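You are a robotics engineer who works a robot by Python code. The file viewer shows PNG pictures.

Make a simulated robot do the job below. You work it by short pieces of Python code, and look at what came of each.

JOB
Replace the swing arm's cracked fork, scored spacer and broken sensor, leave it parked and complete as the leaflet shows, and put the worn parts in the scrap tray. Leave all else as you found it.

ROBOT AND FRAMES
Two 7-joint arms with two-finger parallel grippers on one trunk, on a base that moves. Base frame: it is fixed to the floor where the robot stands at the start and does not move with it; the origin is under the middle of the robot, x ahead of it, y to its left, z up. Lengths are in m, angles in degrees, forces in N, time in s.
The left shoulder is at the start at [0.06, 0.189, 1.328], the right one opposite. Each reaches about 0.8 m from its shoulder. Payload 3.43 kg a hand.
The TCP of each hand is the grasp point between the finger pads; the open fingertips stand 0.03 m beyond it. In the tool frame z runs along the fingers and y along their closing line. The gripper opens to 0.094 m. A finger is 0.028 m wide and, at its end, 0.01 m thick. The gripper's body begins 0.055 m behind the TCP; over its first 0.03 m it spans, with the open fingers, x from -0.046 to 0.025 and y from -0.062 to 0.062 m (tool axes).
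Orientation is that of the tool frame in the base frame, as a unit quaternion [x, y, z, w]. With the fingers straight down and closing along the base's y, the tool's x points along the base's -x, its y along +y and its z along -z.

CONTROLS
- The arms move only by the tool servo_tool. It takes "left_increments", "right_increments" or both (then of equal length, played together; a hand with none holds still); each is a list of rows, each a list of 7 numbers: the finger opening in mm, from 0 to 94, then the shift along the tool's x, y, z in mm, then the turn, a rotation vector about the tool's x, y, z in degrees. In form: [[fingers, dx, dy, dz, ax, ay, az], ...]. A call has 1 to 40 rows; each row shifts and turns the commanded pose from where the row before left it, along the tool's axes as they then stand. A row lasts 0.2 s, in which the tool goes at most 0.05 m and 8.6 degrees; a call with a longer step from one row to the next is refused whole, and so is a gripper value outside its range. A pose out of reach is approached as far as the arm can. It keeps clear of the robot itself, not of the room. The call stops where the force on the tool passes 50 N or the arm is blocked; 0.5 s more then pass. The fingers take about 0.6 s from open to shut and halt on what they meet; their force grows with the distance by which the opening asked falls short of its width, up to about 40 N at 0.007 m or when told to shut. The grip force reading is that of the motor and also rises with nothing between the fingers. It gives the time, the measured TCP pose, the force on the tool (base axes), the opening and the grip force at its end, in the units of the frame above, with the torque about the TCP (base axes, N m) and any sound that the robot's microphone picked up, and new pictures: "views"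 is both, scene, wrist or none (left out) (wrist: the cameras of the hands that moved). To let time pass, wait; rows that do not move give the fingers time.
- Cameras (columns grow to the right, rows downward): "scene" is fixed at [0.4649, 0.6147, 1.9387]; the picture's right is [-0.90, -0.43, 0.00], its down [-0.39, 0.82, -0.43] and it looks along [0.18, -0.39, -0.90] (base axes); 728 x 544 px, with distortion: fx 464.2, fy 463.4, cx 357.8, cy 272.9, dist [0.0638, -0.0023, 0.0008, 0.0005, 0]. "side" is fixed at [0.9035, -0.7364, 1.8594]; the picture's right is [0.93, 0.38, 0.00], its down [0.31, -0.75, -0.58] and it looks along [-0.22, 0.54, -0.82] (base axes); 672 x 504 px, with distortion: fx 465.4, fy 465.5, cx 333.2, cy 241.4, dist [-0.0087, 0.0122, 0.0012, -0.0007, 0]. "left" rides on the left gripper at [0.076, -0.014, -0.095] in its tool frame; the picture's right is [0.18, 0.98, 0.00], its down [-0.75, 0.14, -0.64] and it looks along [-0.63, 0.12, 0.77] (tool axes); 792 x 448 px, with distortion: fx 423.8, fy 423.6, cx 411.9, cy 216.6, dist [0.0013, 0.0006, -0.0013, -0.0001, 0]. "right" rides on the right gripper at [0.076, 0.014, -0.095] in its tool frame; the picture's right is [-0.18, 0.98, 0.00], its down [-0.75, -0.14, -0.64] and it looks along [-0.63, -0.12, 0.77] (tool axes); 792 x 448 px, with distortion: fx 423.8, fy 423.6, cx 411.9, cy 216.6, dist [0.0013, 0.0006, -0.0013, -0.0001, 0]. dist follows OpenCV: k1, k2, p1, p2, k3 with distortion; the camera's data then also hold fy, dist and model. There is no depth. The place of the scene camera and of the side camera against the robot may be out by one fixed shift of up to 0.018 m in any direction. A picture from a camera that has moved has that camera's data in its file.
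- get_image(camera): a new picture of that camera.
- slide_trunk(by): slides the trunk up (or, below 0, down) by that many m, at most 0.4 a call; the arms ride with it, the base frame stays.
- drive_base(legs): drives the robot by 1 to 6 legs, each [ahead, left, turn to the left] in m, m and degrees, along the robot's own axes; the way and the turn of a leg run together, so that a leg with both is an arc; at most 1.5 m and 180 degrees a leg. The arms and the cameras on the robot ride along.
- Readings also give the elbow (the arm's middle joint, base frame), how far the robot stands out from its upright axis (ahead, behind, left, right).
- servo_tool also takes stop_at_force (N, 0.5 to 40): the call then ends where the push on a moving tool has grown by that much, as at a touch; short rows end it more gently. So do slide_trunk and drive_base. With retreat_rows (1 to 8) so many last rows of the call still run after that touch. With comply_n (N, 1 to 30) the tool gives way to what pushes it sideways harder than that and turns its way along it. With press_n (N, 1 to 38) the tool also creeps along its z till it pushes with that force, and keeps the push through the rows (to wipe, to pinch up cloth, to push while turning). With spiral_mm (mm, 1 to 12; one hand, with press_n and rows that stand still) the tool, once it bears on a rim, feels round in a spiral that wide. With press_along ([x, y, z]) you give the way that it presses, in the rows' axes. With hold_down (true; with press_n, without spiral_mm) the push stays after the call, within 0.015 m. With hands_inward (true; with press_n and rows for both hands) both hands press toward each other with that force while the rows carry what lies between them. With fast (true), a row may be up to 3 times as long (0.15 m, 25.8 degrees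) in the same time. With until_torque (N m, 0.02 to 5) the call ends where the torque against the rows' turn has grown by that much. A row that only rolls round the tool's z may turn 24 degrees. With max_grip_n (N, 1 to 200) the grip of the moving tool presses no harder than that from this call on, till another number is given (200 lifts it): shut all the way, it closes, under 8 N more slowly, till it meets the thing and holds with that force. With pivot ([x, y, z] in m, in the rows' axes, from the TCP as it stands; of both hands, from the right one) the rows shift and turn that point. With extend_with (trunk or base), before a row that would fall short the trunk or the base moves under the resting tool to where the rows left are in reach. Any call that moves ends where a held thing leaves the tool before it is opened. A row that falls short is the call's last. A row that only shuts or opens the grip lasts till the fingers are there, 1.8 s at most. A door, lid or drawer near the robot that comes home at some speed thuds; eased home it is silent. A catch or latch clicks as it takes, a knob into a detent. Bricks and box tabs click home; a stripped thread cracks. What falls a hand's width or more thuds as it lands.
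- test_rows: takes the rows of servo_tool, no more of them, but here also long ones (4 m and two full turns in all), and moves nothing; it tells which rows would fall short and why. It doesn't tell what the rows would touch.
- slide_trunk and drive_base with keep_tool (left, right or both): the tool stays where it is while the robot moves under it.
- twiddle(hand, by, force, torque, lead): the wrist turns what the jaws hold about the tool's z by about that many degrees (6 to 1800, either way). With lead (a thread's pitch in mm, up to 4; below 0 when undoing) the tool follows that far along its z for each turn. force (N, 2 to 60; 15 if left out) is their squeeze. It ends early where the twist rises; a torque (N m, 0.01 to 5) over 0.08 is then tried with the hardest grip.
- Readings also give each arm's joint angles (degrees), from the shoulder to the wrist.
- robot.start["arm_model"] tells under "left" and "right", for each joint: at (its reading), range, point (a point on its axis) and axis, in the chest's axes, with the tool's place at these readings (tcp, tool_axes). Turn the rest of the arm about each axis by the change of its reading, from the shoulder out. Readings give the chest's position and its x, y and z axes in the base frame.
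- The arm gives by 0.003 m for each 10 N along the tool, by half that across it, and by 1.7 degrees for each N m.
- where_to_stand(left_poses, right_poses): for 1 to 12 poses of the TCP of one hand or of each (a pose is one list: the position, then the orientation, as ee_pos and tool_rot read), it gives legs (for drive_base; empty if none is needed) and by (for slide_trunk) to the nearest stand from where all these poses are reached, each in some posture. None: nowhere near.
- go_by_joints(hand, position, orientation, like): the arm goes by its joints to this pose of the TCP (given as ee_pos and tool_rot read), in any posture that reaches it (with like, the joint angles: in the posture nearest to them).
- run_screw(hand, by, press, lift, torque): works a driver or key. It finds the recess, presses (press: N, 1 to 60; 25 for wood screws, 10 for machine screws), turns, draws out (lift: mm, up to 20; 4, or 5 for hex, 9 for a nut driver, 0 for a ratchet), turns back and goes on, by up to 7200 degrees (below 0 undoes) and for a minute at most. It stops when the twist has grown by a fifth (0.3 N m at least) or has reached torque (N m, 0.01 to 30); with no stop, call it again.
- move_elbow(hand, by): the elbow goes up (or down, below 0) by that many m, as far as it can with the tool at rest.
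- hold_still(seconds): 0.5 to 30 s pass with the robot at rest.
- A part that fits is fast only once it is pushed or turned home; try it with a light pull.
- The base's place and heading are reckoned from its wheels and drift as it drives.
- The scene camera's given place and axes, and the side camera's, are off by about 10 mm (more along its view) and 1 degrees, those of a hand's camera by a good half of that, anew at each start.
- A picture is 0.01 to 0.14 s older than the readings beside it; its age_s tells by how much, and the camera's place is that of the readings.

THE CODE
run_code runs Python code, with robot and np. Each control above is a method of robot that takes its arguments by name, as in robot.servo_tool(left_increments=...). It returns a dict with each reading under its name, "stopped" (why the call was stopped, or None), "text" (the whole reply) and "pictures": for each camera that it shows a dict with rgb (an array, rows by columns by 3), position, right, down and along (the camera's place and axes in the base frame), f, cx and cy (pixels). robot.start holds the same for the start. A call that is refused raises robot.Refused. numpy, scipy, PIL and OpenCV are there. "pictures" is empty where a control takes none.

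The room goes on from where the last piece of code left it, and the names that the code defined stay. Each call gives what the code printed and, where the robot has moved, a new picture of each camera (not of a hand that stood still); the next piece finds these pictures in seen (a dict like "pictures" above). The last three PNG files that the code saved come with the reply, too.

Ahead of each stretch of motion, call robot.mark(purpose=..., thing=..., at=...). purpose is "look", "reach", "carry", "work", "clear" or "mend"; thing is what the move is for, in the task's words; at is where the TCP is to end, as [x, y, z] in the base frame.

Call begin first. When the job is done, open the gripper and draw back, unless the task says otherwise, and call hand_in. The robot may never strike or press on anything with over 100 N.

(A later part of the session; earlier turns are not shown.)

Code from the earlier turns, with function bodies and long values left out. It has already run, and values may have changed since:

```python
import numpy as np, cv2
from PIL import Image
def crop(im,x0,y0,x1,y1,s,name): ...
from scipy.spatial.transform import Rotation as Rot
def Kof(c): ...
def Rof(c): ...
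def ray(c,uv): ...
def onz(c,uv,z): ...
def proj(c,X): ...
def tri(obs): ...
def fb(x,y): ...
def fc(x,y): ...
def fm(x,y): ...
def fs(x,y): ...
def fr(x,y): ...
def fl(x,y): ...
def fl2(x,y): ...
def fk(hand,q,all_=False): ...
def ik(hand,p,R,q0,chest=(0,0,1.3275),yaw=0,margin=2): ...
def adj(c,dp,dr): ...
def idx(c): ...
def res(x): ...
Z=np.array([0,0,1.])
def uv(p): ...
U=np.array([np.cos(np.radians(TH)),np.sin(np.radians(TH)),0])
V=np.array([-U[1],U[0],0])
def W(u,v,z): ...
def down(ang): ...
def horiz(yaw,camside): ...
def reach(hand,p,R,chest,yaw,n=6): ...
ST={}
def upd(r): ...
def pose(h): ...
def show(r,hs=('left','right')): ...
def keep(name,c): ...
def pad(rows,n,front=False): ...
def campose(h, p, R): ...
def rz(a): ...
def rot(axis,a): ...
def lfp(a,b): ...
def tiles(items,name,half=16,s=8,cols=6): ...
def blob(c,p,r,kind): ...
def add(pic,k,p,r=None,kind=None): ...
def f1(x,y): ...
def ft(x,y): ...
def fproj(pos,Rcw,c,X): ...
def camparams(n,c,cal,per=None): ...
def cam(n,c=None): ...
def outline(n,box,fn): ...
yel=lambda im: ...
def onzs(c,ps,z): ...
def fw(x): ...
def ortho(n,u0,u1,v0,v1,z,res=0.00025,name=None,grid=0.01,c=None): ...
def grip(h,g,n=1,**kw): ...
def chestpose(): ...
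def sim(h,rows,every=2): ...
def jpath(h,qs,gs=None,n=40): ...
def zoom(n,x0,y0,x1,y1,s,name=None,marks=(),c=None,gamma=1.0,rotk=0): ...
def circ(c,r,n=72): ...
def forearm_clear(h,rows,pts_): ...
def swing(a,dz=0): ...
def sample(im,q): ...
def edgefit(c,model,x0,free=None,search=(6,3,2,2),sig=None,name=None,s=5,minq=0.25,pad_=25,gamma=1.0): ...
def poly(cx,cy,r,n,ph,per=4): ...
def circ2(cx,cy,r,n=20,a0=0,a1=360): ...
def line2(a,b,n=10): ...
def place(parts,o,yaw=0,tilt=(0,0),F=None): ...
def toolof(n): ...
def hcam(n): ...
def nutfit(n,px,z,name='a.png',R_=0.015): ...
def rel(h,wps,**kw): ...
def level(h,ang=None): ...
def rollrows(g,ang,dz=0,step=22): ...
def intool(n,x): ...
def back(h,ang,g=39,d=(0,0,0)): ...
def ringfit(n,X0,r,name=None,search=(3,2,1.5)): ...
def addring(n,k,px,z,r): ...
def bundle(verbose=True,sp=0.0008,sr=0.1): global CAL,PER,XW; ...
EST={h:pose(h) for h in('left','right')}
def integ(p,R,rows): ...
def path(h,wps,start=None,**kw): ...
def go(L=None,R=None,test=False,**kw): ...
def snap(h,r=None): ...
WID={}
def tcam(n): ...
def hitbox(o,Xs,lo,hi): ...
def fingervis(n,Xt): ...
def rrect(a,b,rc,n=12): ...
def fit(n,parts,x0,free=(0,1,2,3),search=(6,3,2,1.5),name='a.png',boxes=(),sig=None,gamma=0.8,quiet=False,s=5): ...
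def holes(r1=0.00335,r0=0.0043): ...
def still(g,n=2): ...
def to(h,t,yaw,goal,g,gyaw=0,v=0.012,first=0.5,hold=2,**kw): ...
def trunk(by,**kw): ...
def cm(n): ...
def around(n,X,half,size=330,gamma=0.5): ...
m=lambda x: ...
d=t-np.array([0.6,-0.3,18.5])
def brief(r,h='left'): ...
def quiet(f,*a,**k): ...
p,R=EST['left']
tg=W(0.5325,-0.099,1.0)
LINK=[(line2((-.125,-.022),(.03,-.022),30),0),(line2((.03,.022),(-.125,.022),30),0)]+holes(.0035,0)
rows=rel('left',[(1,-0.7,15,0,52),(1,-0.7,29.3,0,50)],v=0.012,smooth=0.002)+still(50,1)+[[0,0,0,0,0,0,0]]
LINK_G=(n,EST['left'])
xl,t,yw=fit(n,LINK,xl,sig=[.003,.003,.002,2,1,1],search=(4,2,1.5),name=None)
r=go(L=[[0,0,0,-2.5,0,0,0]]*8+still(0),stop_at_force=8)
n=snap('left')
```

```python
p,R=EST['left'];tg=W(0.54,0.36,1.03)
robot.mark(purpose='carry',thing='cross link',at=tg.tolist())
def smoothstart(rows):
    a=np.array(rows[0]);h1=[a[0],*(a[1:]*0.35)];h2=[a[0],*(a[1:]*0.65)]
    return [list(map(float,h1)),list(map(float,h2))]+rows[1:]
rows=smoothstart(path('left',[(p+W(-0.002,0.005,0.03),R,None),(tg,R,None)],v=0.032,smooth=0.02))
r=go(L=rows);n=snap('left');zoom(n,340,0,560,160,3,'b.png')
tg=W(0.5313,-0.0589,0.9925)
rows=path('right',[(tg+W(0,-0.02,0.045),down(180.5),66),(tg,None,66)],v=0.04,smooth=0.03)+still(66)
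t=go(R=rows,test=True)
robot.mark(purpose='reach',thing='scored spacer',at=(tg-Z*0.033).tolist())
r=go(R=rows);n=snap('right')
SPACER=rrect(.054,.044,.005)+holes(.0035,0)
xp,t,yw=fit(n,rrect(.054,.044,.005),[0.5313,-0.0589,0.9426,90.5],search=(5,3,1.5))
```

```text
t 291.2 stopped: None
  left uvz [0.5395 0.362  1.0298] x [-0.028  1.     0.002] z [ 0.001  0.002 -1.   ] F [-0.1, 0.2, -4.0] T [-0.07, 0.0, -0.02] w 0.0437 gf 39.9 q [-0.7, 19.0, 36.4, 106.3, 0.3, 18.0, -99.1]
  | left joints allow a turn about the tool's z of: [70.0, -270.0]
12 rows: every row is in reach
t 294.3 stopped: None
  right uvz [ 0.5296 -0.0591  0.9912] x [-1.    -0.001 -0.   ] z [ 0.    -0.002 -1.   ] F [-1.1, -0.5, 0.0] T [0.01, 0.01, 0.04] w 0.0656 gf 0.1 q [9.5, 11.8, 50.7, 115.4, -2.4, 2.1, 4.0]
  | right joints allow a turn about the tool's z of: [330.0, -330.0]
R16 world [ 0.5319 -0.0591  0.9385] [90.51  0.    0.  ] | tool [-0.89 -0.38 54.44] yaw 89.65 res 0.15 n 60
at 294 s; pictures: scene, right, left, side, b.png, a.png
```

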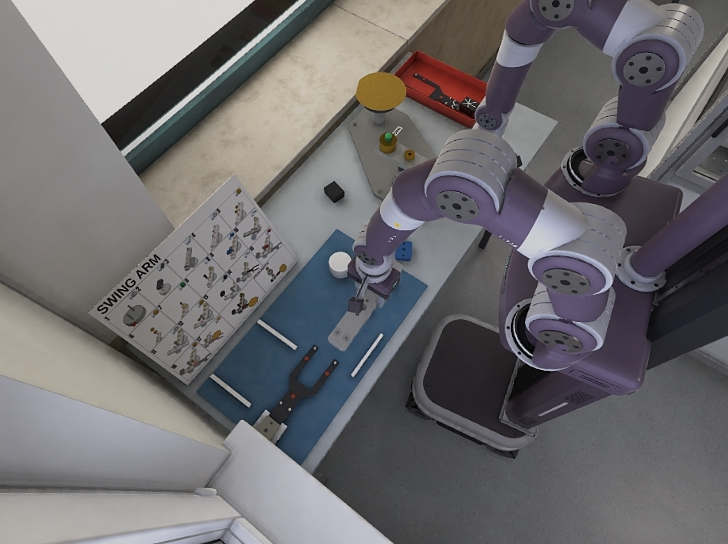

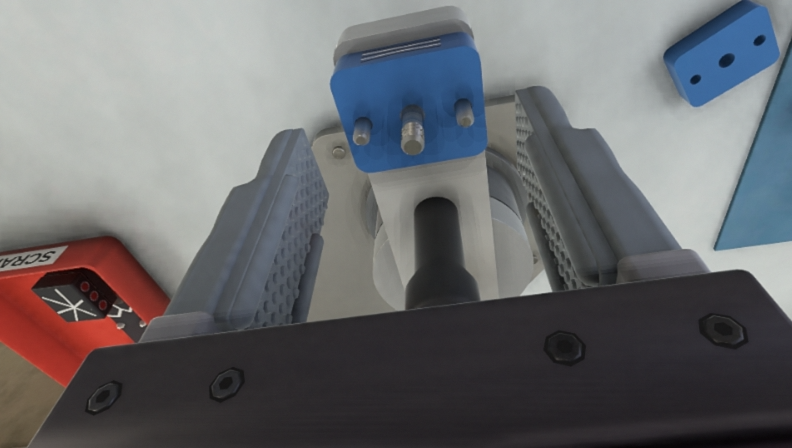

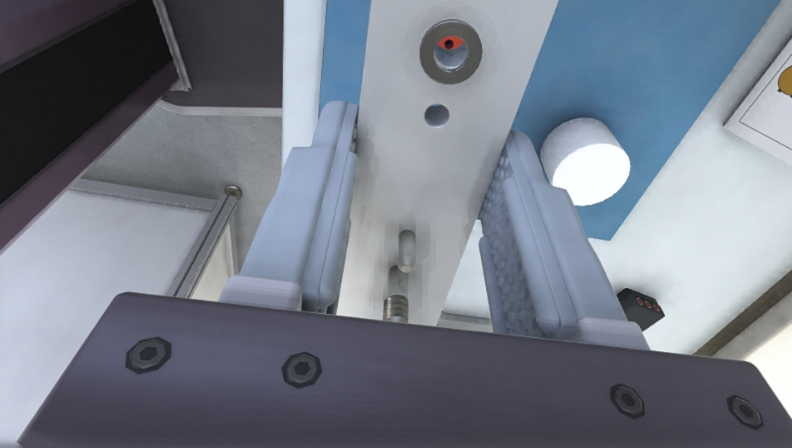

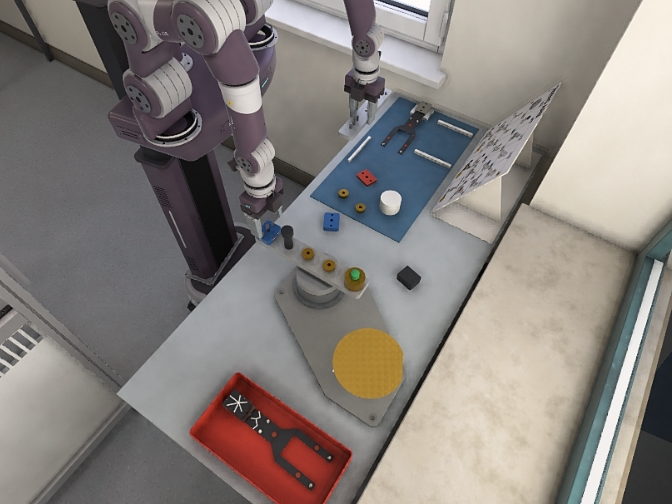

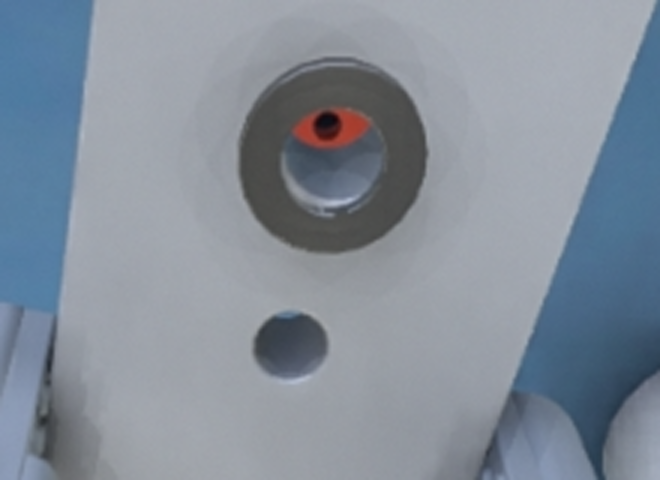

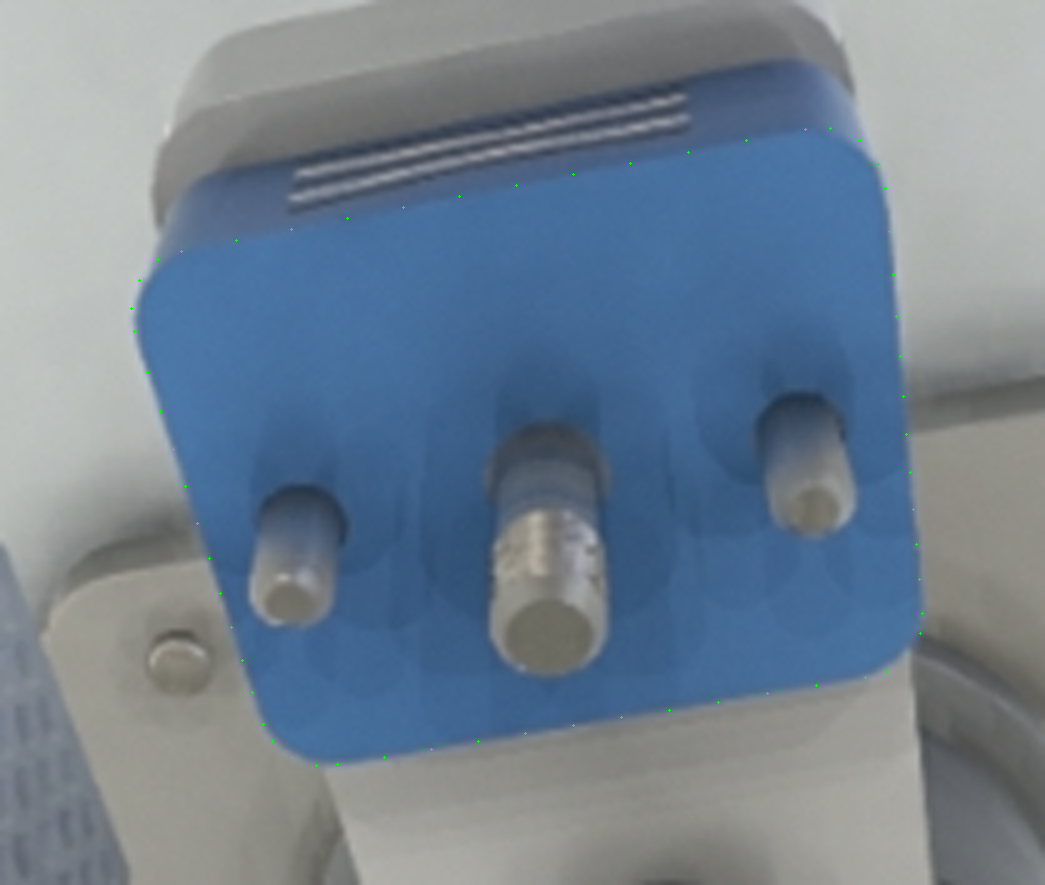

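```python
SEATPIC=n
c=hcam('L3');WID['L3']=0.055
m=lambda x:place(rrect(x[4],x[5],x[6])+holes(.0035,.0046),x[:3],x[3])
x,e=edgefit(c,m,[0.7117,0.4619,0.8211,13.4,.054,.044,.006],search=(4,2,1.5));print('new spacer dims',x,e)
SPO=rrect(x[4],x[5],x[6]);SPACER=SPO+holes(.0035,.0046)
xp,t,yw=fit(n,SPO,xp,search=(3,1.5),name=None)
d=t-np.array([0,0,17.5])
rows=rel('right',[(d[0],d[1],d[2]*.5,yw-90,64),(d[0],d[1],d[2],yw-90,61)],v=0.014,smooth=0.002)+still(61,1)+[[0,0,0,0,0,0,0]]
r=go(R=rows,max_grip_n=200);n=snap('right');xp,t,yw=fit(n,SPO,xp,search=(5,3,1.5));SP_OLD=(n,t,yw,EST['right'])
```

```text
Traceback (most recent call last):
  File "code87", line 5, in <module>
    x,e=edgefit(c,m,[0.7117,0.4619,0.8211,13.4,.054,.044,.006],search=(4,2,1.5));print('new spacer dims',x,e)
        ~~~~~~~^^^^^^^^^^^^^^^^^^^^^^^^^^^^^^^^^^^^^^^^^^^^^^^^^^^^^^^^^^^^^^^^^
  File "code35", line 20, in edgefit
    sol=least_squares(f,x[free],loss='cauchy',x_scale='jac');x[free]=sol.x
  File "code35", line 18, in f
    r=((pr(model(xx)[0])-e)*nrm).sum(1)[ok]/0.3
        ~~~~~~~~~~~~~~~~^~
ValueError: operands could not be broadcast together with shapes (92,2) (104,2)
at 294 s; pictures: none, as the robot has not moved
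```

```python
m=lambda x:place(rrect(x[4],x[5],.006)+holes(.0035,.0046),x[:3],x[3])
x,e=edgefit(c,m,[0.7117,0.4619,0.8211,13.4,.054,.044],search=(4,2,1.5),name='b.png',gamma=0.7);print('new spacer dims',x,e)
SPO=rrect(.054,.044,.006);SPACER=SPO+holes(.0035,.0046)
xp,t,yw=fit(n,SPO,xp,search=(3,1.5),name=None)
d=t-np.array([0,0,17.5])
rows=rel('right',[(d[0],d[1],d[2]*.5,yw-90,64),(d[0],d[1],d[2],yw-90,61)],v=0.014,smooth=0.002)+still(61,1)+[[0,0,0,0,0,0,0]]
r=go(R=rows,max_grip_n=200);n=snap('right');xp,t,yw=fit(n,SPO,xp,search=(5,3,1.5));SP_OLD=(n,t,yw,EST['right'])
```

```text
new spacer dims [ 0.7134  0.4625  0.8202 13.2161  0.0544  0.0443] 0.11117060824557491
R16 world [ 0.5318 -0.0591  0.9387] [90.58  0.    0.  ] | tool [-0.81 -0.36 54.27] yaw 89.58 res 0.06 n 60
t 297.1 stopped: None
  right uvz [ 0.5328 -0.0601  0.9559] x [-1.    -0.013  0.002] z [-0.002 -0.004 -1.   ] F [1.7, 1.6, 1.1] T [0.01, 0.0, -0.03] w 0.0538 gf 39.5 q [9.6, 12.8, 62.9, 103.3, -7.0, 1.1, 7.7]
  | right joints allow a turn about the tool's z of: [330.0, -330.0]
R17 world [ 0.5312 -0.0605  0.9372] [90.63  0.    0.  ] | tool [ 2.01  0.1  16.32] yaw 90.28 res 0.09 n 47
at 297 s; pictures: scene, right, side, b.png, a.png
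```

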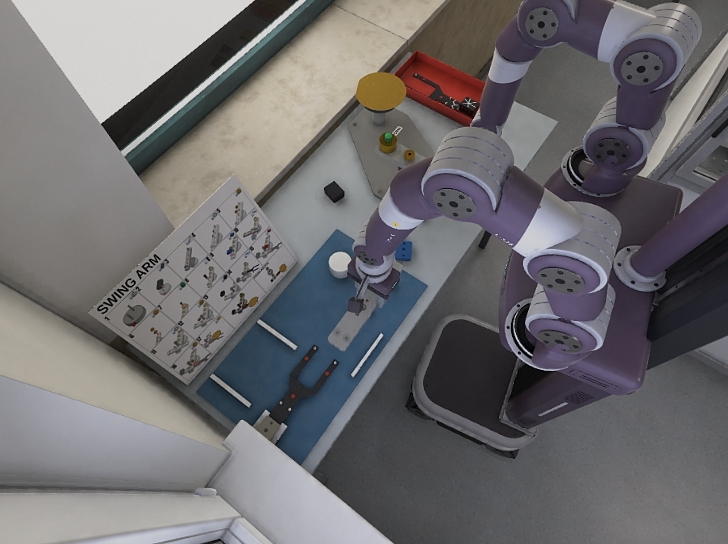

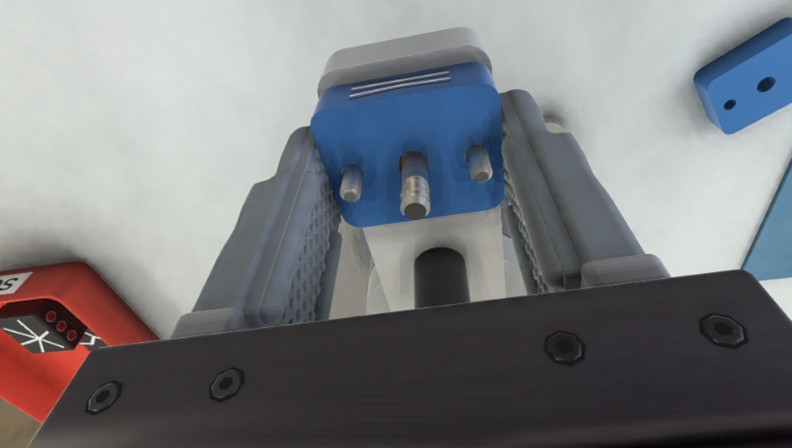

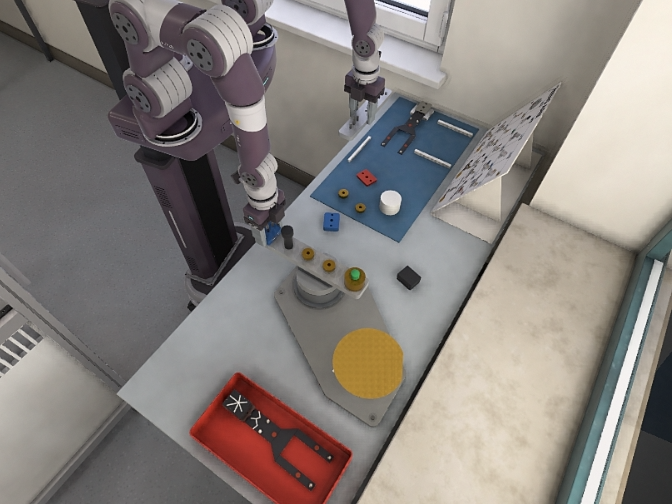

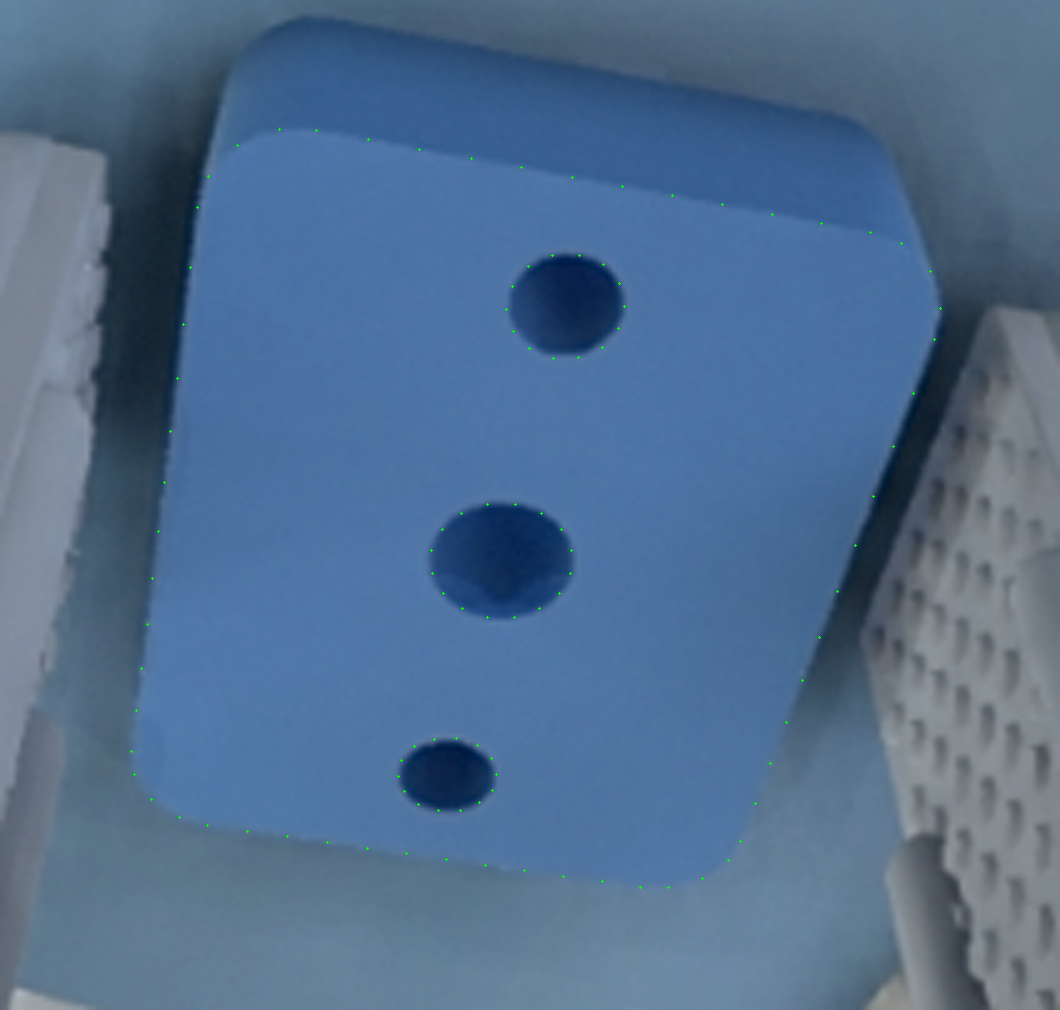

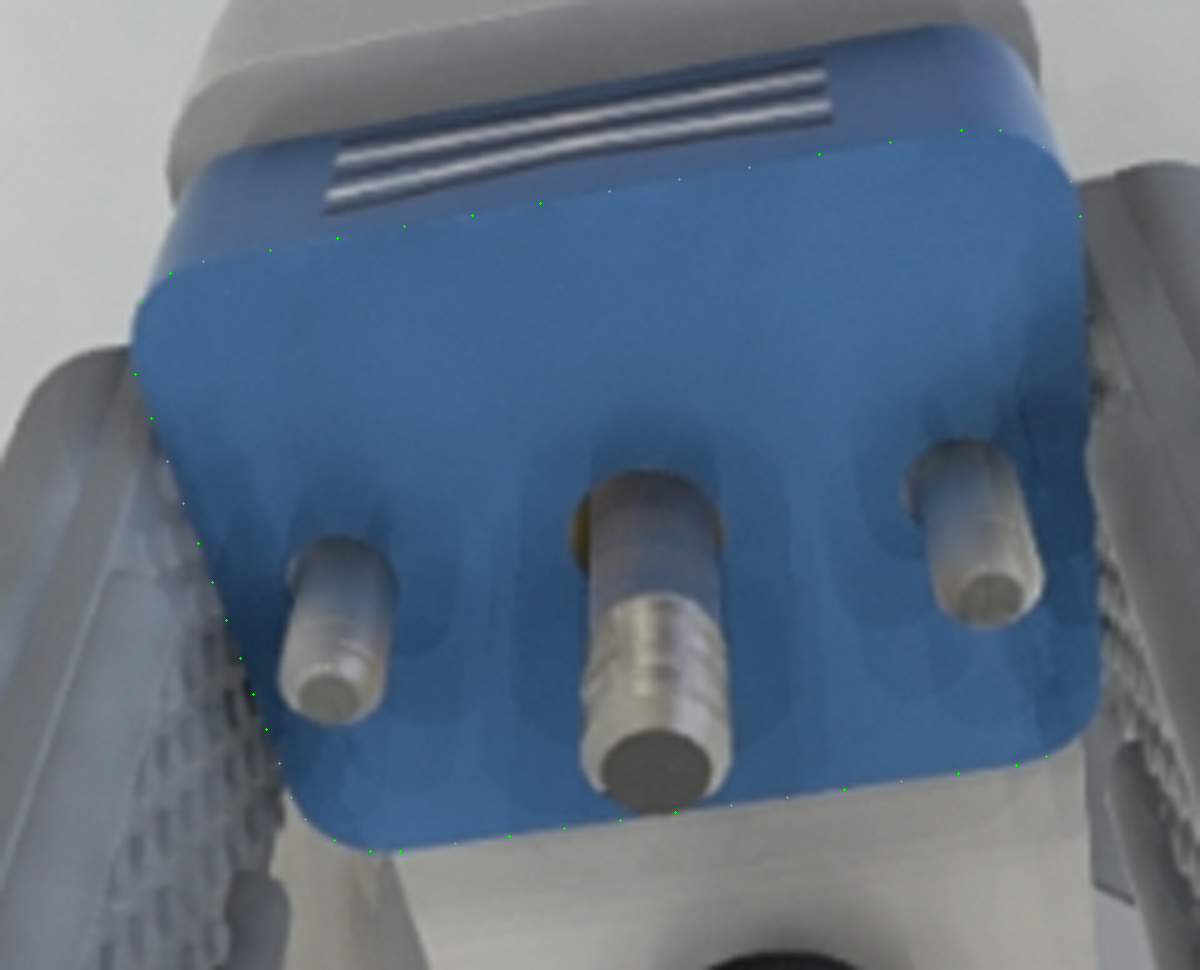

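```python
import inspect
for c_,nm in(('scene','a.png'),('side','b.png'),('right','c.png')):
    im=robot.get_image(camera=c_)['pictures'][c_]['rgb']
    Image.fromarray(cv2.resize(im,None,fx=1.8,fy=1.8,interpolation=cv2.INTER_CUBIC)).save(nm)
```

```text
at 297 s; pictures: a.png, b.png, c.png
```

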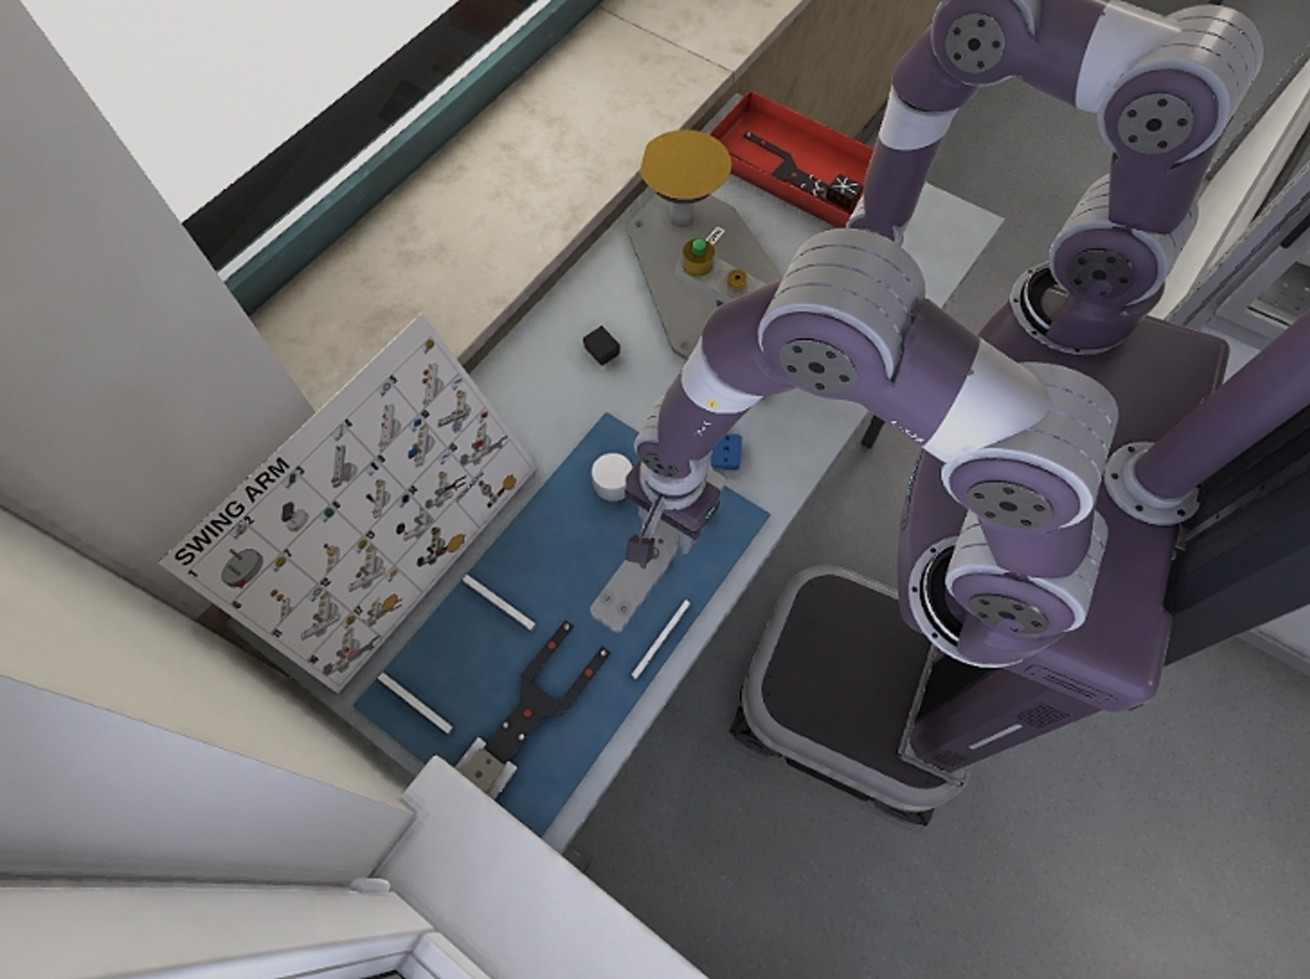

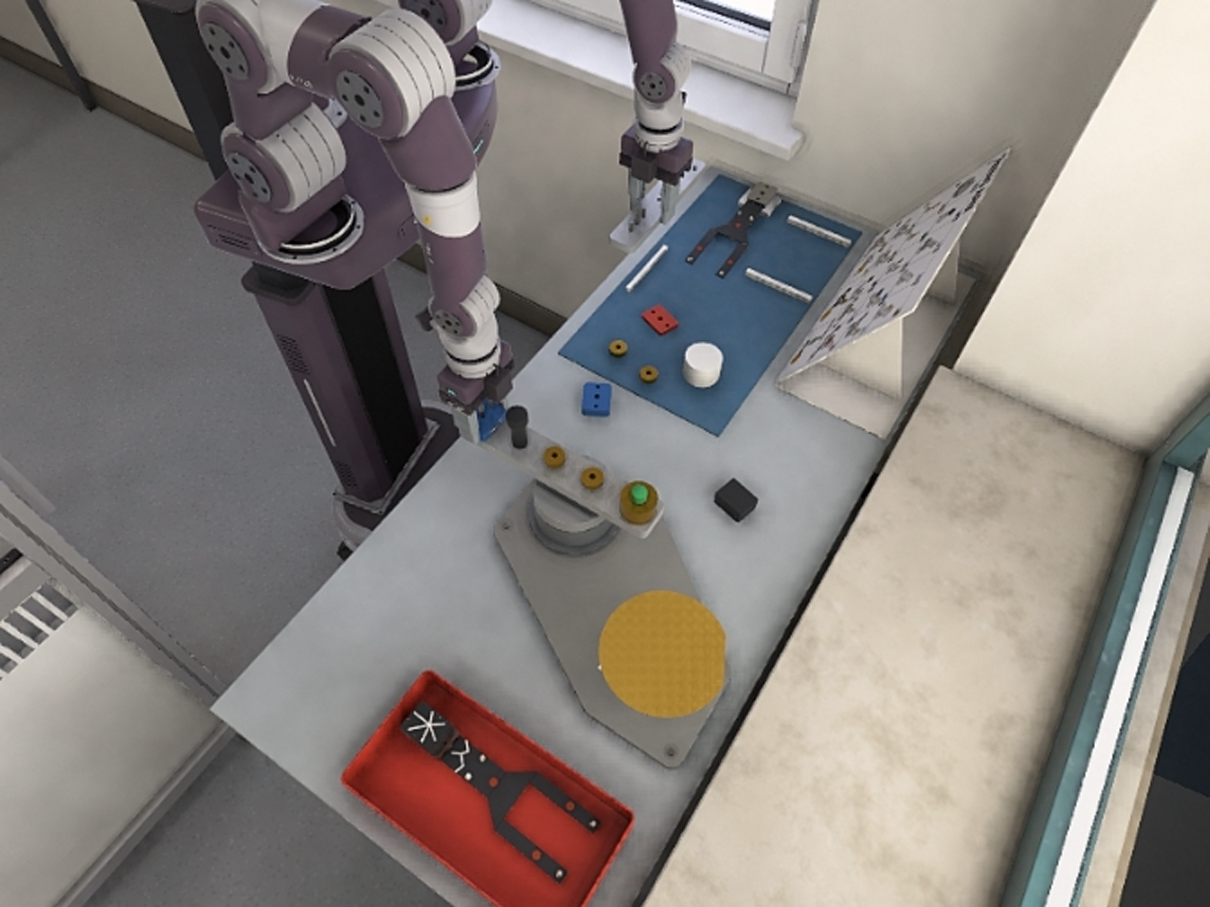

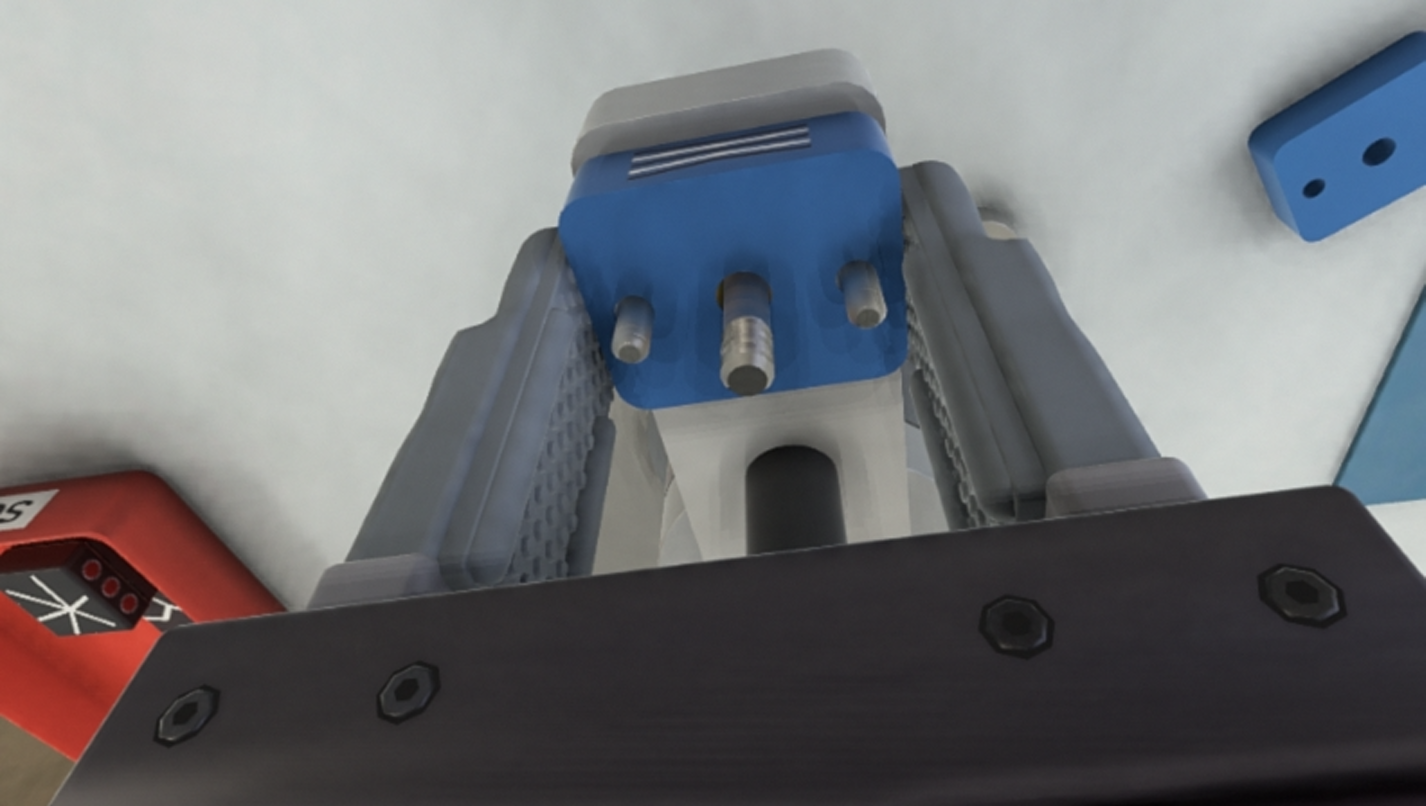

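```python
p,R=EST['right']
robot.mark(purpose='carry',thing='scored spacer',at=list(p+Z*0.046))
rows=path('right',[(p+Z*0.046,R,0)],v=0.006,smooth=0.002)+still(0,1)
r=go(R=rows,stop_at_force=12)
n=snap('right');print(n)
SP_UP=(n,EST['right'])
x,t,yw=fit(n,SPACER,[0.5315,-0.059,0.938+0.046,90.6],name='a.png')
```

```text
t 299.6 stopped: None
  right uvz [ 0.5325 -0.0576  1.0031] x [-1.    -0.015  0.002] z [-0.002 -0.004 -1.   ] F [0.1, 0.0, -0.3] T [0.0, 0.0, 0.01] w 0.0538 gf 40.3 q [9.0, 9.2, 52.9, 113.6, -2.2, 4.3, 3.5]
  | right joints allow a turn about the tool's z of: [330.0, -330.0]
R18
R18 world [ 0.5315 -0.0573  0.9855] [62370.57     0.       0.  ] | tool [ 2.04  0.08 16.24] yaw 90.32 res 0.23 n 93
at 300 s; pictures: scene, right, side, a.png
```

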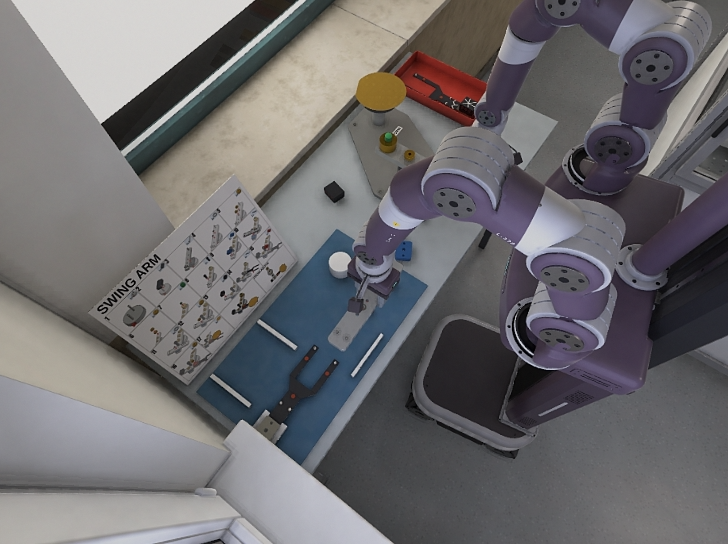

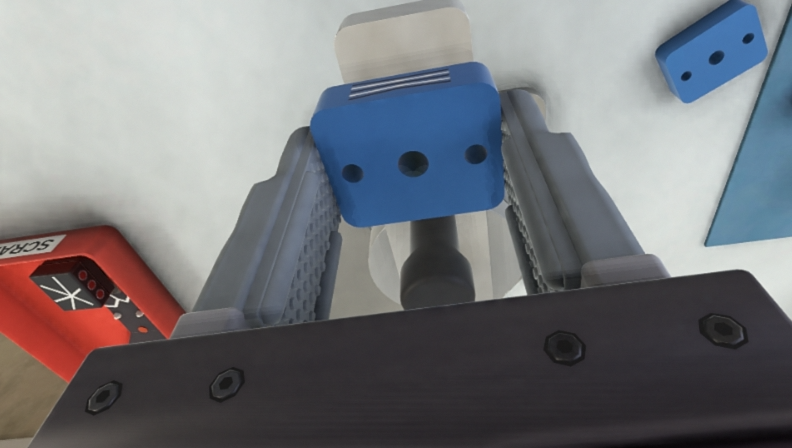

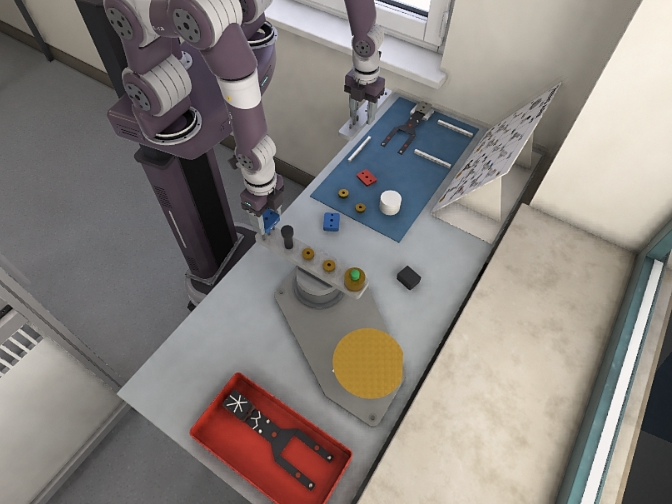

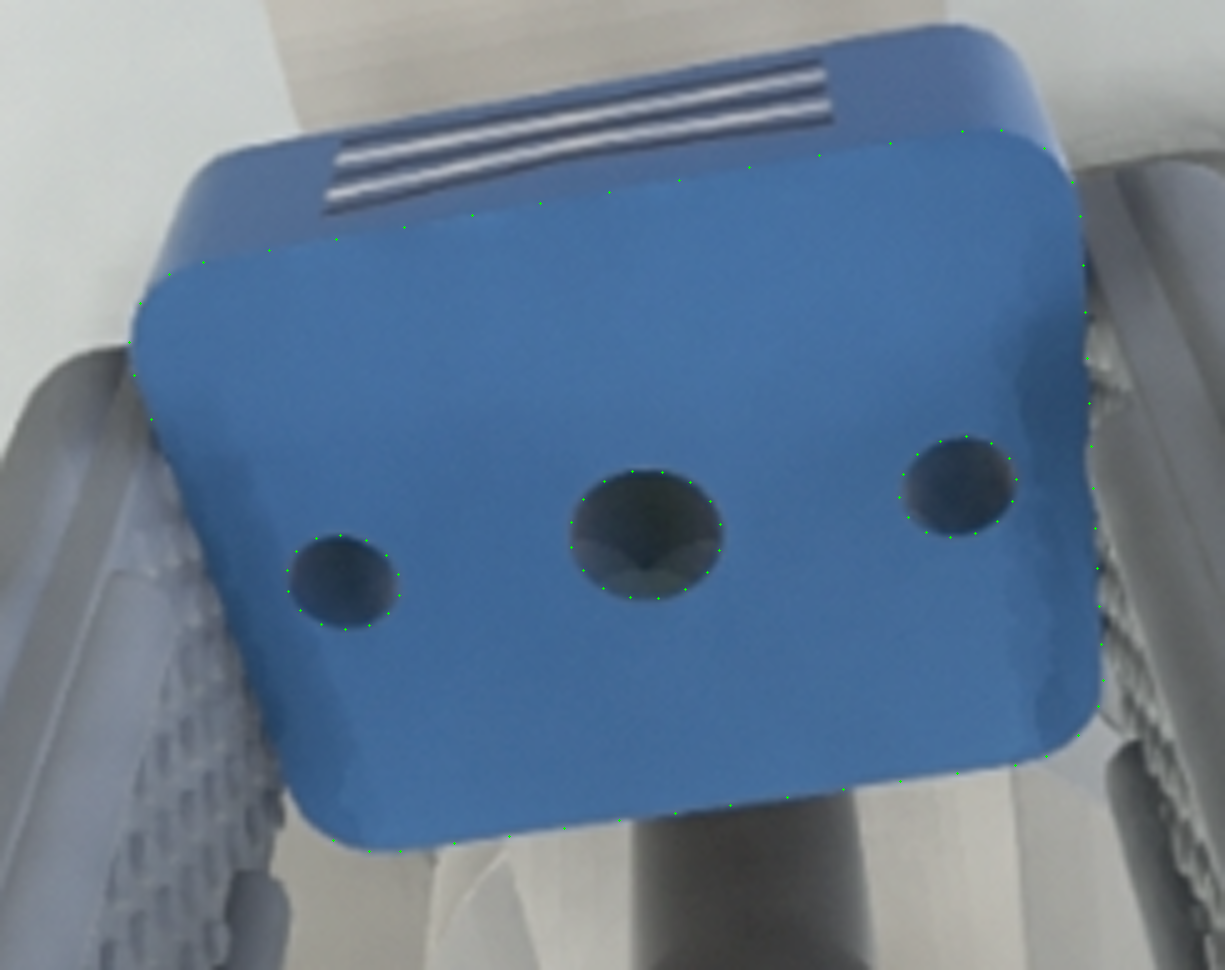

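```python
q0=np.array(ST['right_joint angles']);ch=np.array(ST['chest position']);print(ch,uv(ch))
def leanR(ang,lean,dirang):
    # tool top leans toward table direction dirang
    d=U*np.cos(np.radians(dirang))+V*np.sin(np.radians(dirang))
    return Rot.from_rotvec(np.cross(Z,d)*np.radians(lean)).as_matrix()@down(ang)
for ang in(90,):
  for dirang in(90,135):
    for lean in(6,8,10,12,14,16,18):
        q,e,a=ik('right',W(0.717,-0.465,0.838),leanR(ang,lean,dirang),q0,ch,0)
        print(ang,dirang,lean,np.round(q),round(e,1),round(a,1))
ortho('R18',0.62,0.85,-0.55,-0.32,0.835,res=0.0003,name='a.png',grid=0.02)
keep('sd20',seen['side'])
ortho('sd20',0.62,1.0,-0.55,-0.32,0.81,res=0.0004,name='b.png',grid=0.02);
```

```text
[0.2185 0.0657 1.2728] [0.2018 0.1065 1.2728]
90 90 6 [ 53. 112. -12.  21.  -6.  53.  51.] 9.1 2.4
90 90 8 [ 52. 113. -12.  20.  -7.  53.  53.] 7.1 1.8
90 90 10 [ 52. 113. -12.  20. -10.  52.  55.] 5.0 1.3
90 90 12 [  50.  106.  -12.   36.  162.  -42. -117.] 5.7 3.3
90 90 14 [  50.  107.  -12.   33.  162.  -43. -117.] 3.2 1.7
90 90 16 [  50.  109.  -12.   29.  162.  -45. -117.] 0.5 0.2
90 90 18 [  50.  105.   -5.   29.  159.  -42. -114.] 0.0 0.0
90 135 6 [ 54. 113. -12.  20.  -0.  52.  47.] 5.8 1.5
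90 135 8 [ 54. 113. -12.  20.  -0.  51.  47.] 2.4 0.6
90 135 10 [ 54. 107.  -6.  25.  -0.  45.  47.] 0.0 0.0
90 135 12 [ 54. 100.  -0.  30.  -1.  38.  47.] 0.0 0.0
90 135 14 [54. 96.  4. 33. -1. 33. 47.] 0.0 0.0
90 135 16 [54. 93.  7. 36. -1. 28. 48.] 0.0 0.0
90 135 18 [54. 91.  9. 38. -2. 24. 48.] 0.0 0.0
at 300 s; pictures: a.png, b.png
```

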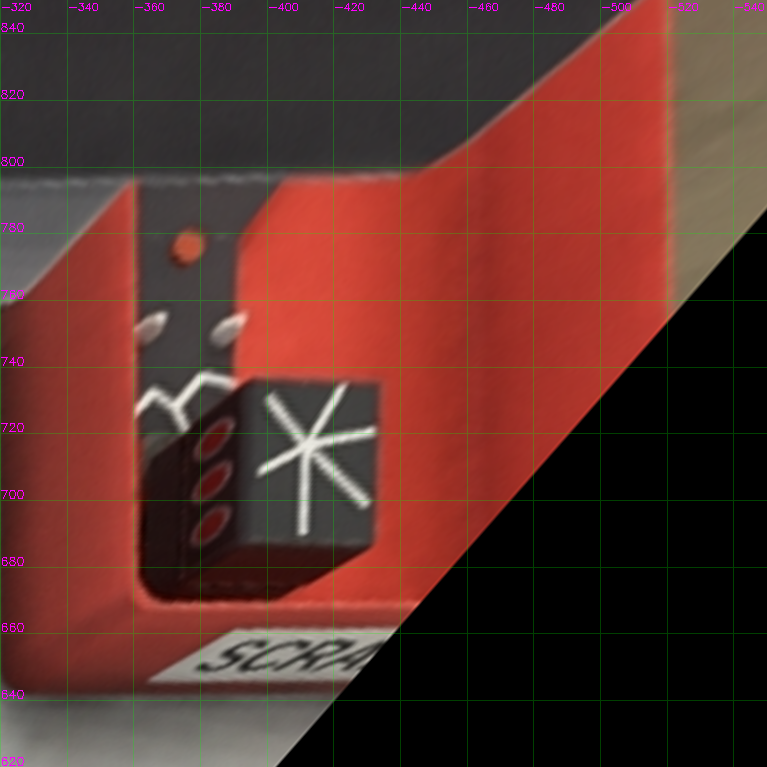

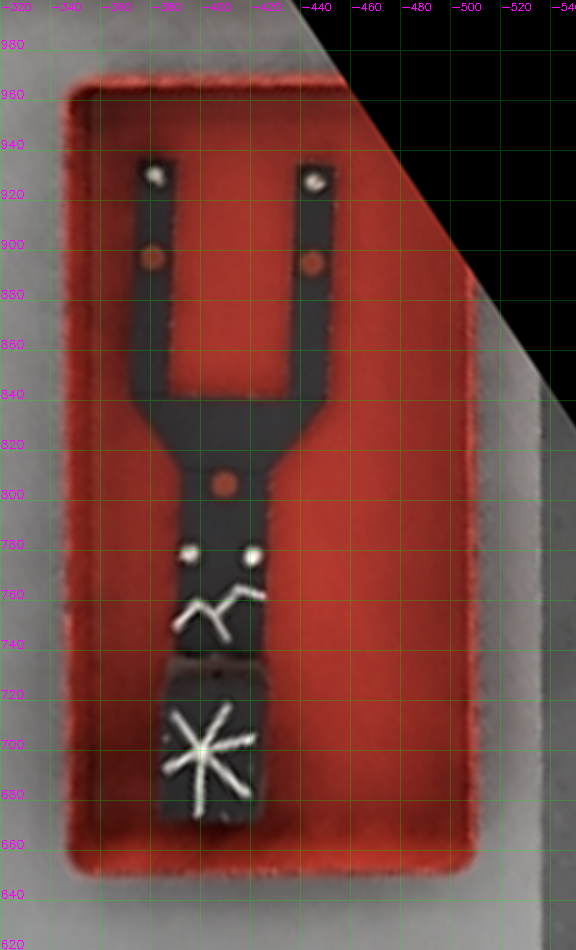

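```python
RT=leanR(90,11,135)
p,R=EST['right']
robot.mark(purpose='carry',thing='scored spacer',at=list(W(0.718,-0.466,0.842)))
wps=[(W(0.535,-0.12,1.008),down(170),0),(W(0.66,-0.38,0.96),leanR(105,9,135),0),(W(0.712,-0.46,0.915),RT,0),(W(0.716,-0.465,0.882),RT,0)]
rows=path('right',wps,v=0.04,w=7.5)+still(0,1)
sim('right',rows,3)
go(R=rows,test=True);
```

```text
0 tcp [ 0.534 -0.078  1.005] wrist [ 0.534 -0.077  1.21 ] elbow [ 0.475 -0.075  1.476] [ 14.   9.  52. 114.  -2.   5.   2.] 0.0
3 tcp [ 0.561 -0.173  0.999] wrist [ 0.555 -0.17   1.204] elbow [ 0.48  -0.14   1.464] [ 33.  15.  50. 106.  -0.   8.   2.] 0.0
6 tcp [ 0.602 -0.257  0.984] wrist [ 0.587 -0.248  1.188] elbow [ 0.491 -0.188  1.436] [43. 26. 45. 92.  0. 12. 12.] 0.0
9 tcp [ 0.643 -0.341  0.968] wrist [ 0.622 -0.323  1.171] elbow [ 0.502 -0.229  1.398] [49. 39. 38. 76. -1. 19. 29.] 0.0
12 tcp [ 0.692 -0.427  0.934] wrist [ 0.666 -0.401  1.136] elbow [ 0.518 -0.268  1.322] [53. 62. 26. 53. -1. 29. 43.] 0.0
15 tcp [ 0.717 -0.464  0.884] wrist [ 0.689 -0.436  1.085] elbow [ 0.523 -0.28   1.235] [54. 85. 12. 34. -1. 38. 47.] 0.0
16 tcp [ 0.717 -0.464  0.884] wrist [ 0.689 -0.436  1.085] elbow [ 0.523 -0.28   1.235] [54. 85. 12. 34. -1. 38. 47.] 0.0
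17 rows: every row is in reach
at 300 s; pictures: scene, side
```

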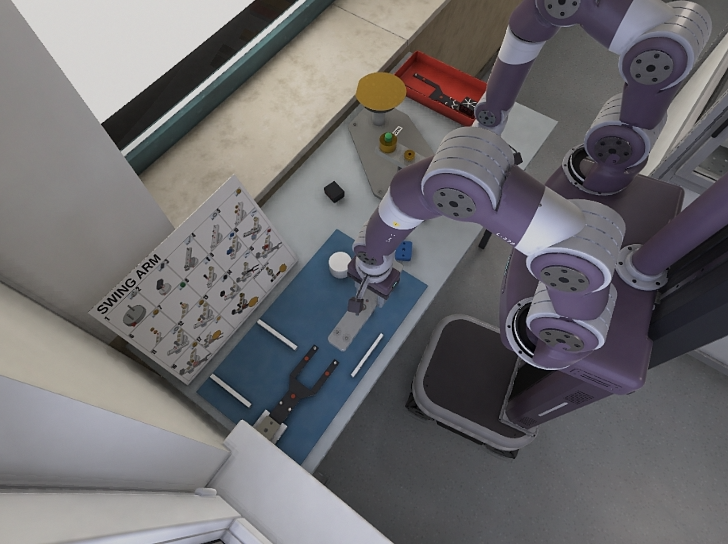

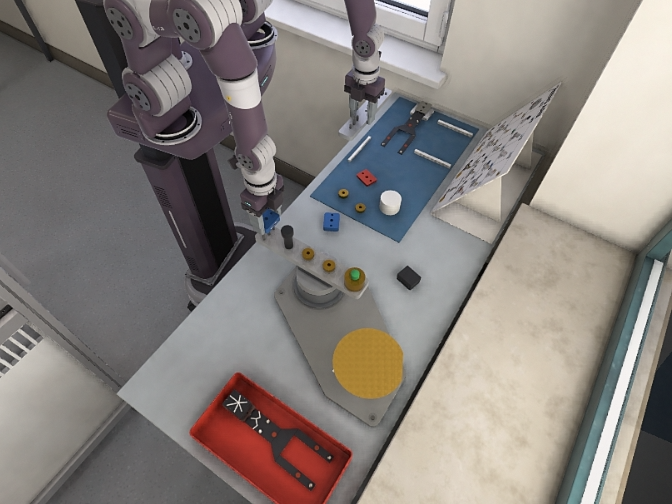

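```python
r=go(R=rows)
n=snap('right');print(n)
ortho(n,0.62,0.85,-0.55,-0.32,0.835,res=0.0003,name='a.png',grid=0.02);
```

```text
t 303.7 stopped: None
  right uvz [ 0.7134 -0.4645  0.8811] x [ 0.013  0.991 -0.137] z [ 0.135 -0.137 -0.981] F [0.1, -0.3, -0.9] T [0.0, -0.03, 0.02] w 0.0538 gf 40.4 q [54.7, 83.8, 13.3, 34.7, -0.5, 37.1, 47.0]
  | right joints allow a turn about the tool's z of: [120.0, -220.0]
R19
at 304 s; pictures: scene, right, side, a.png
```

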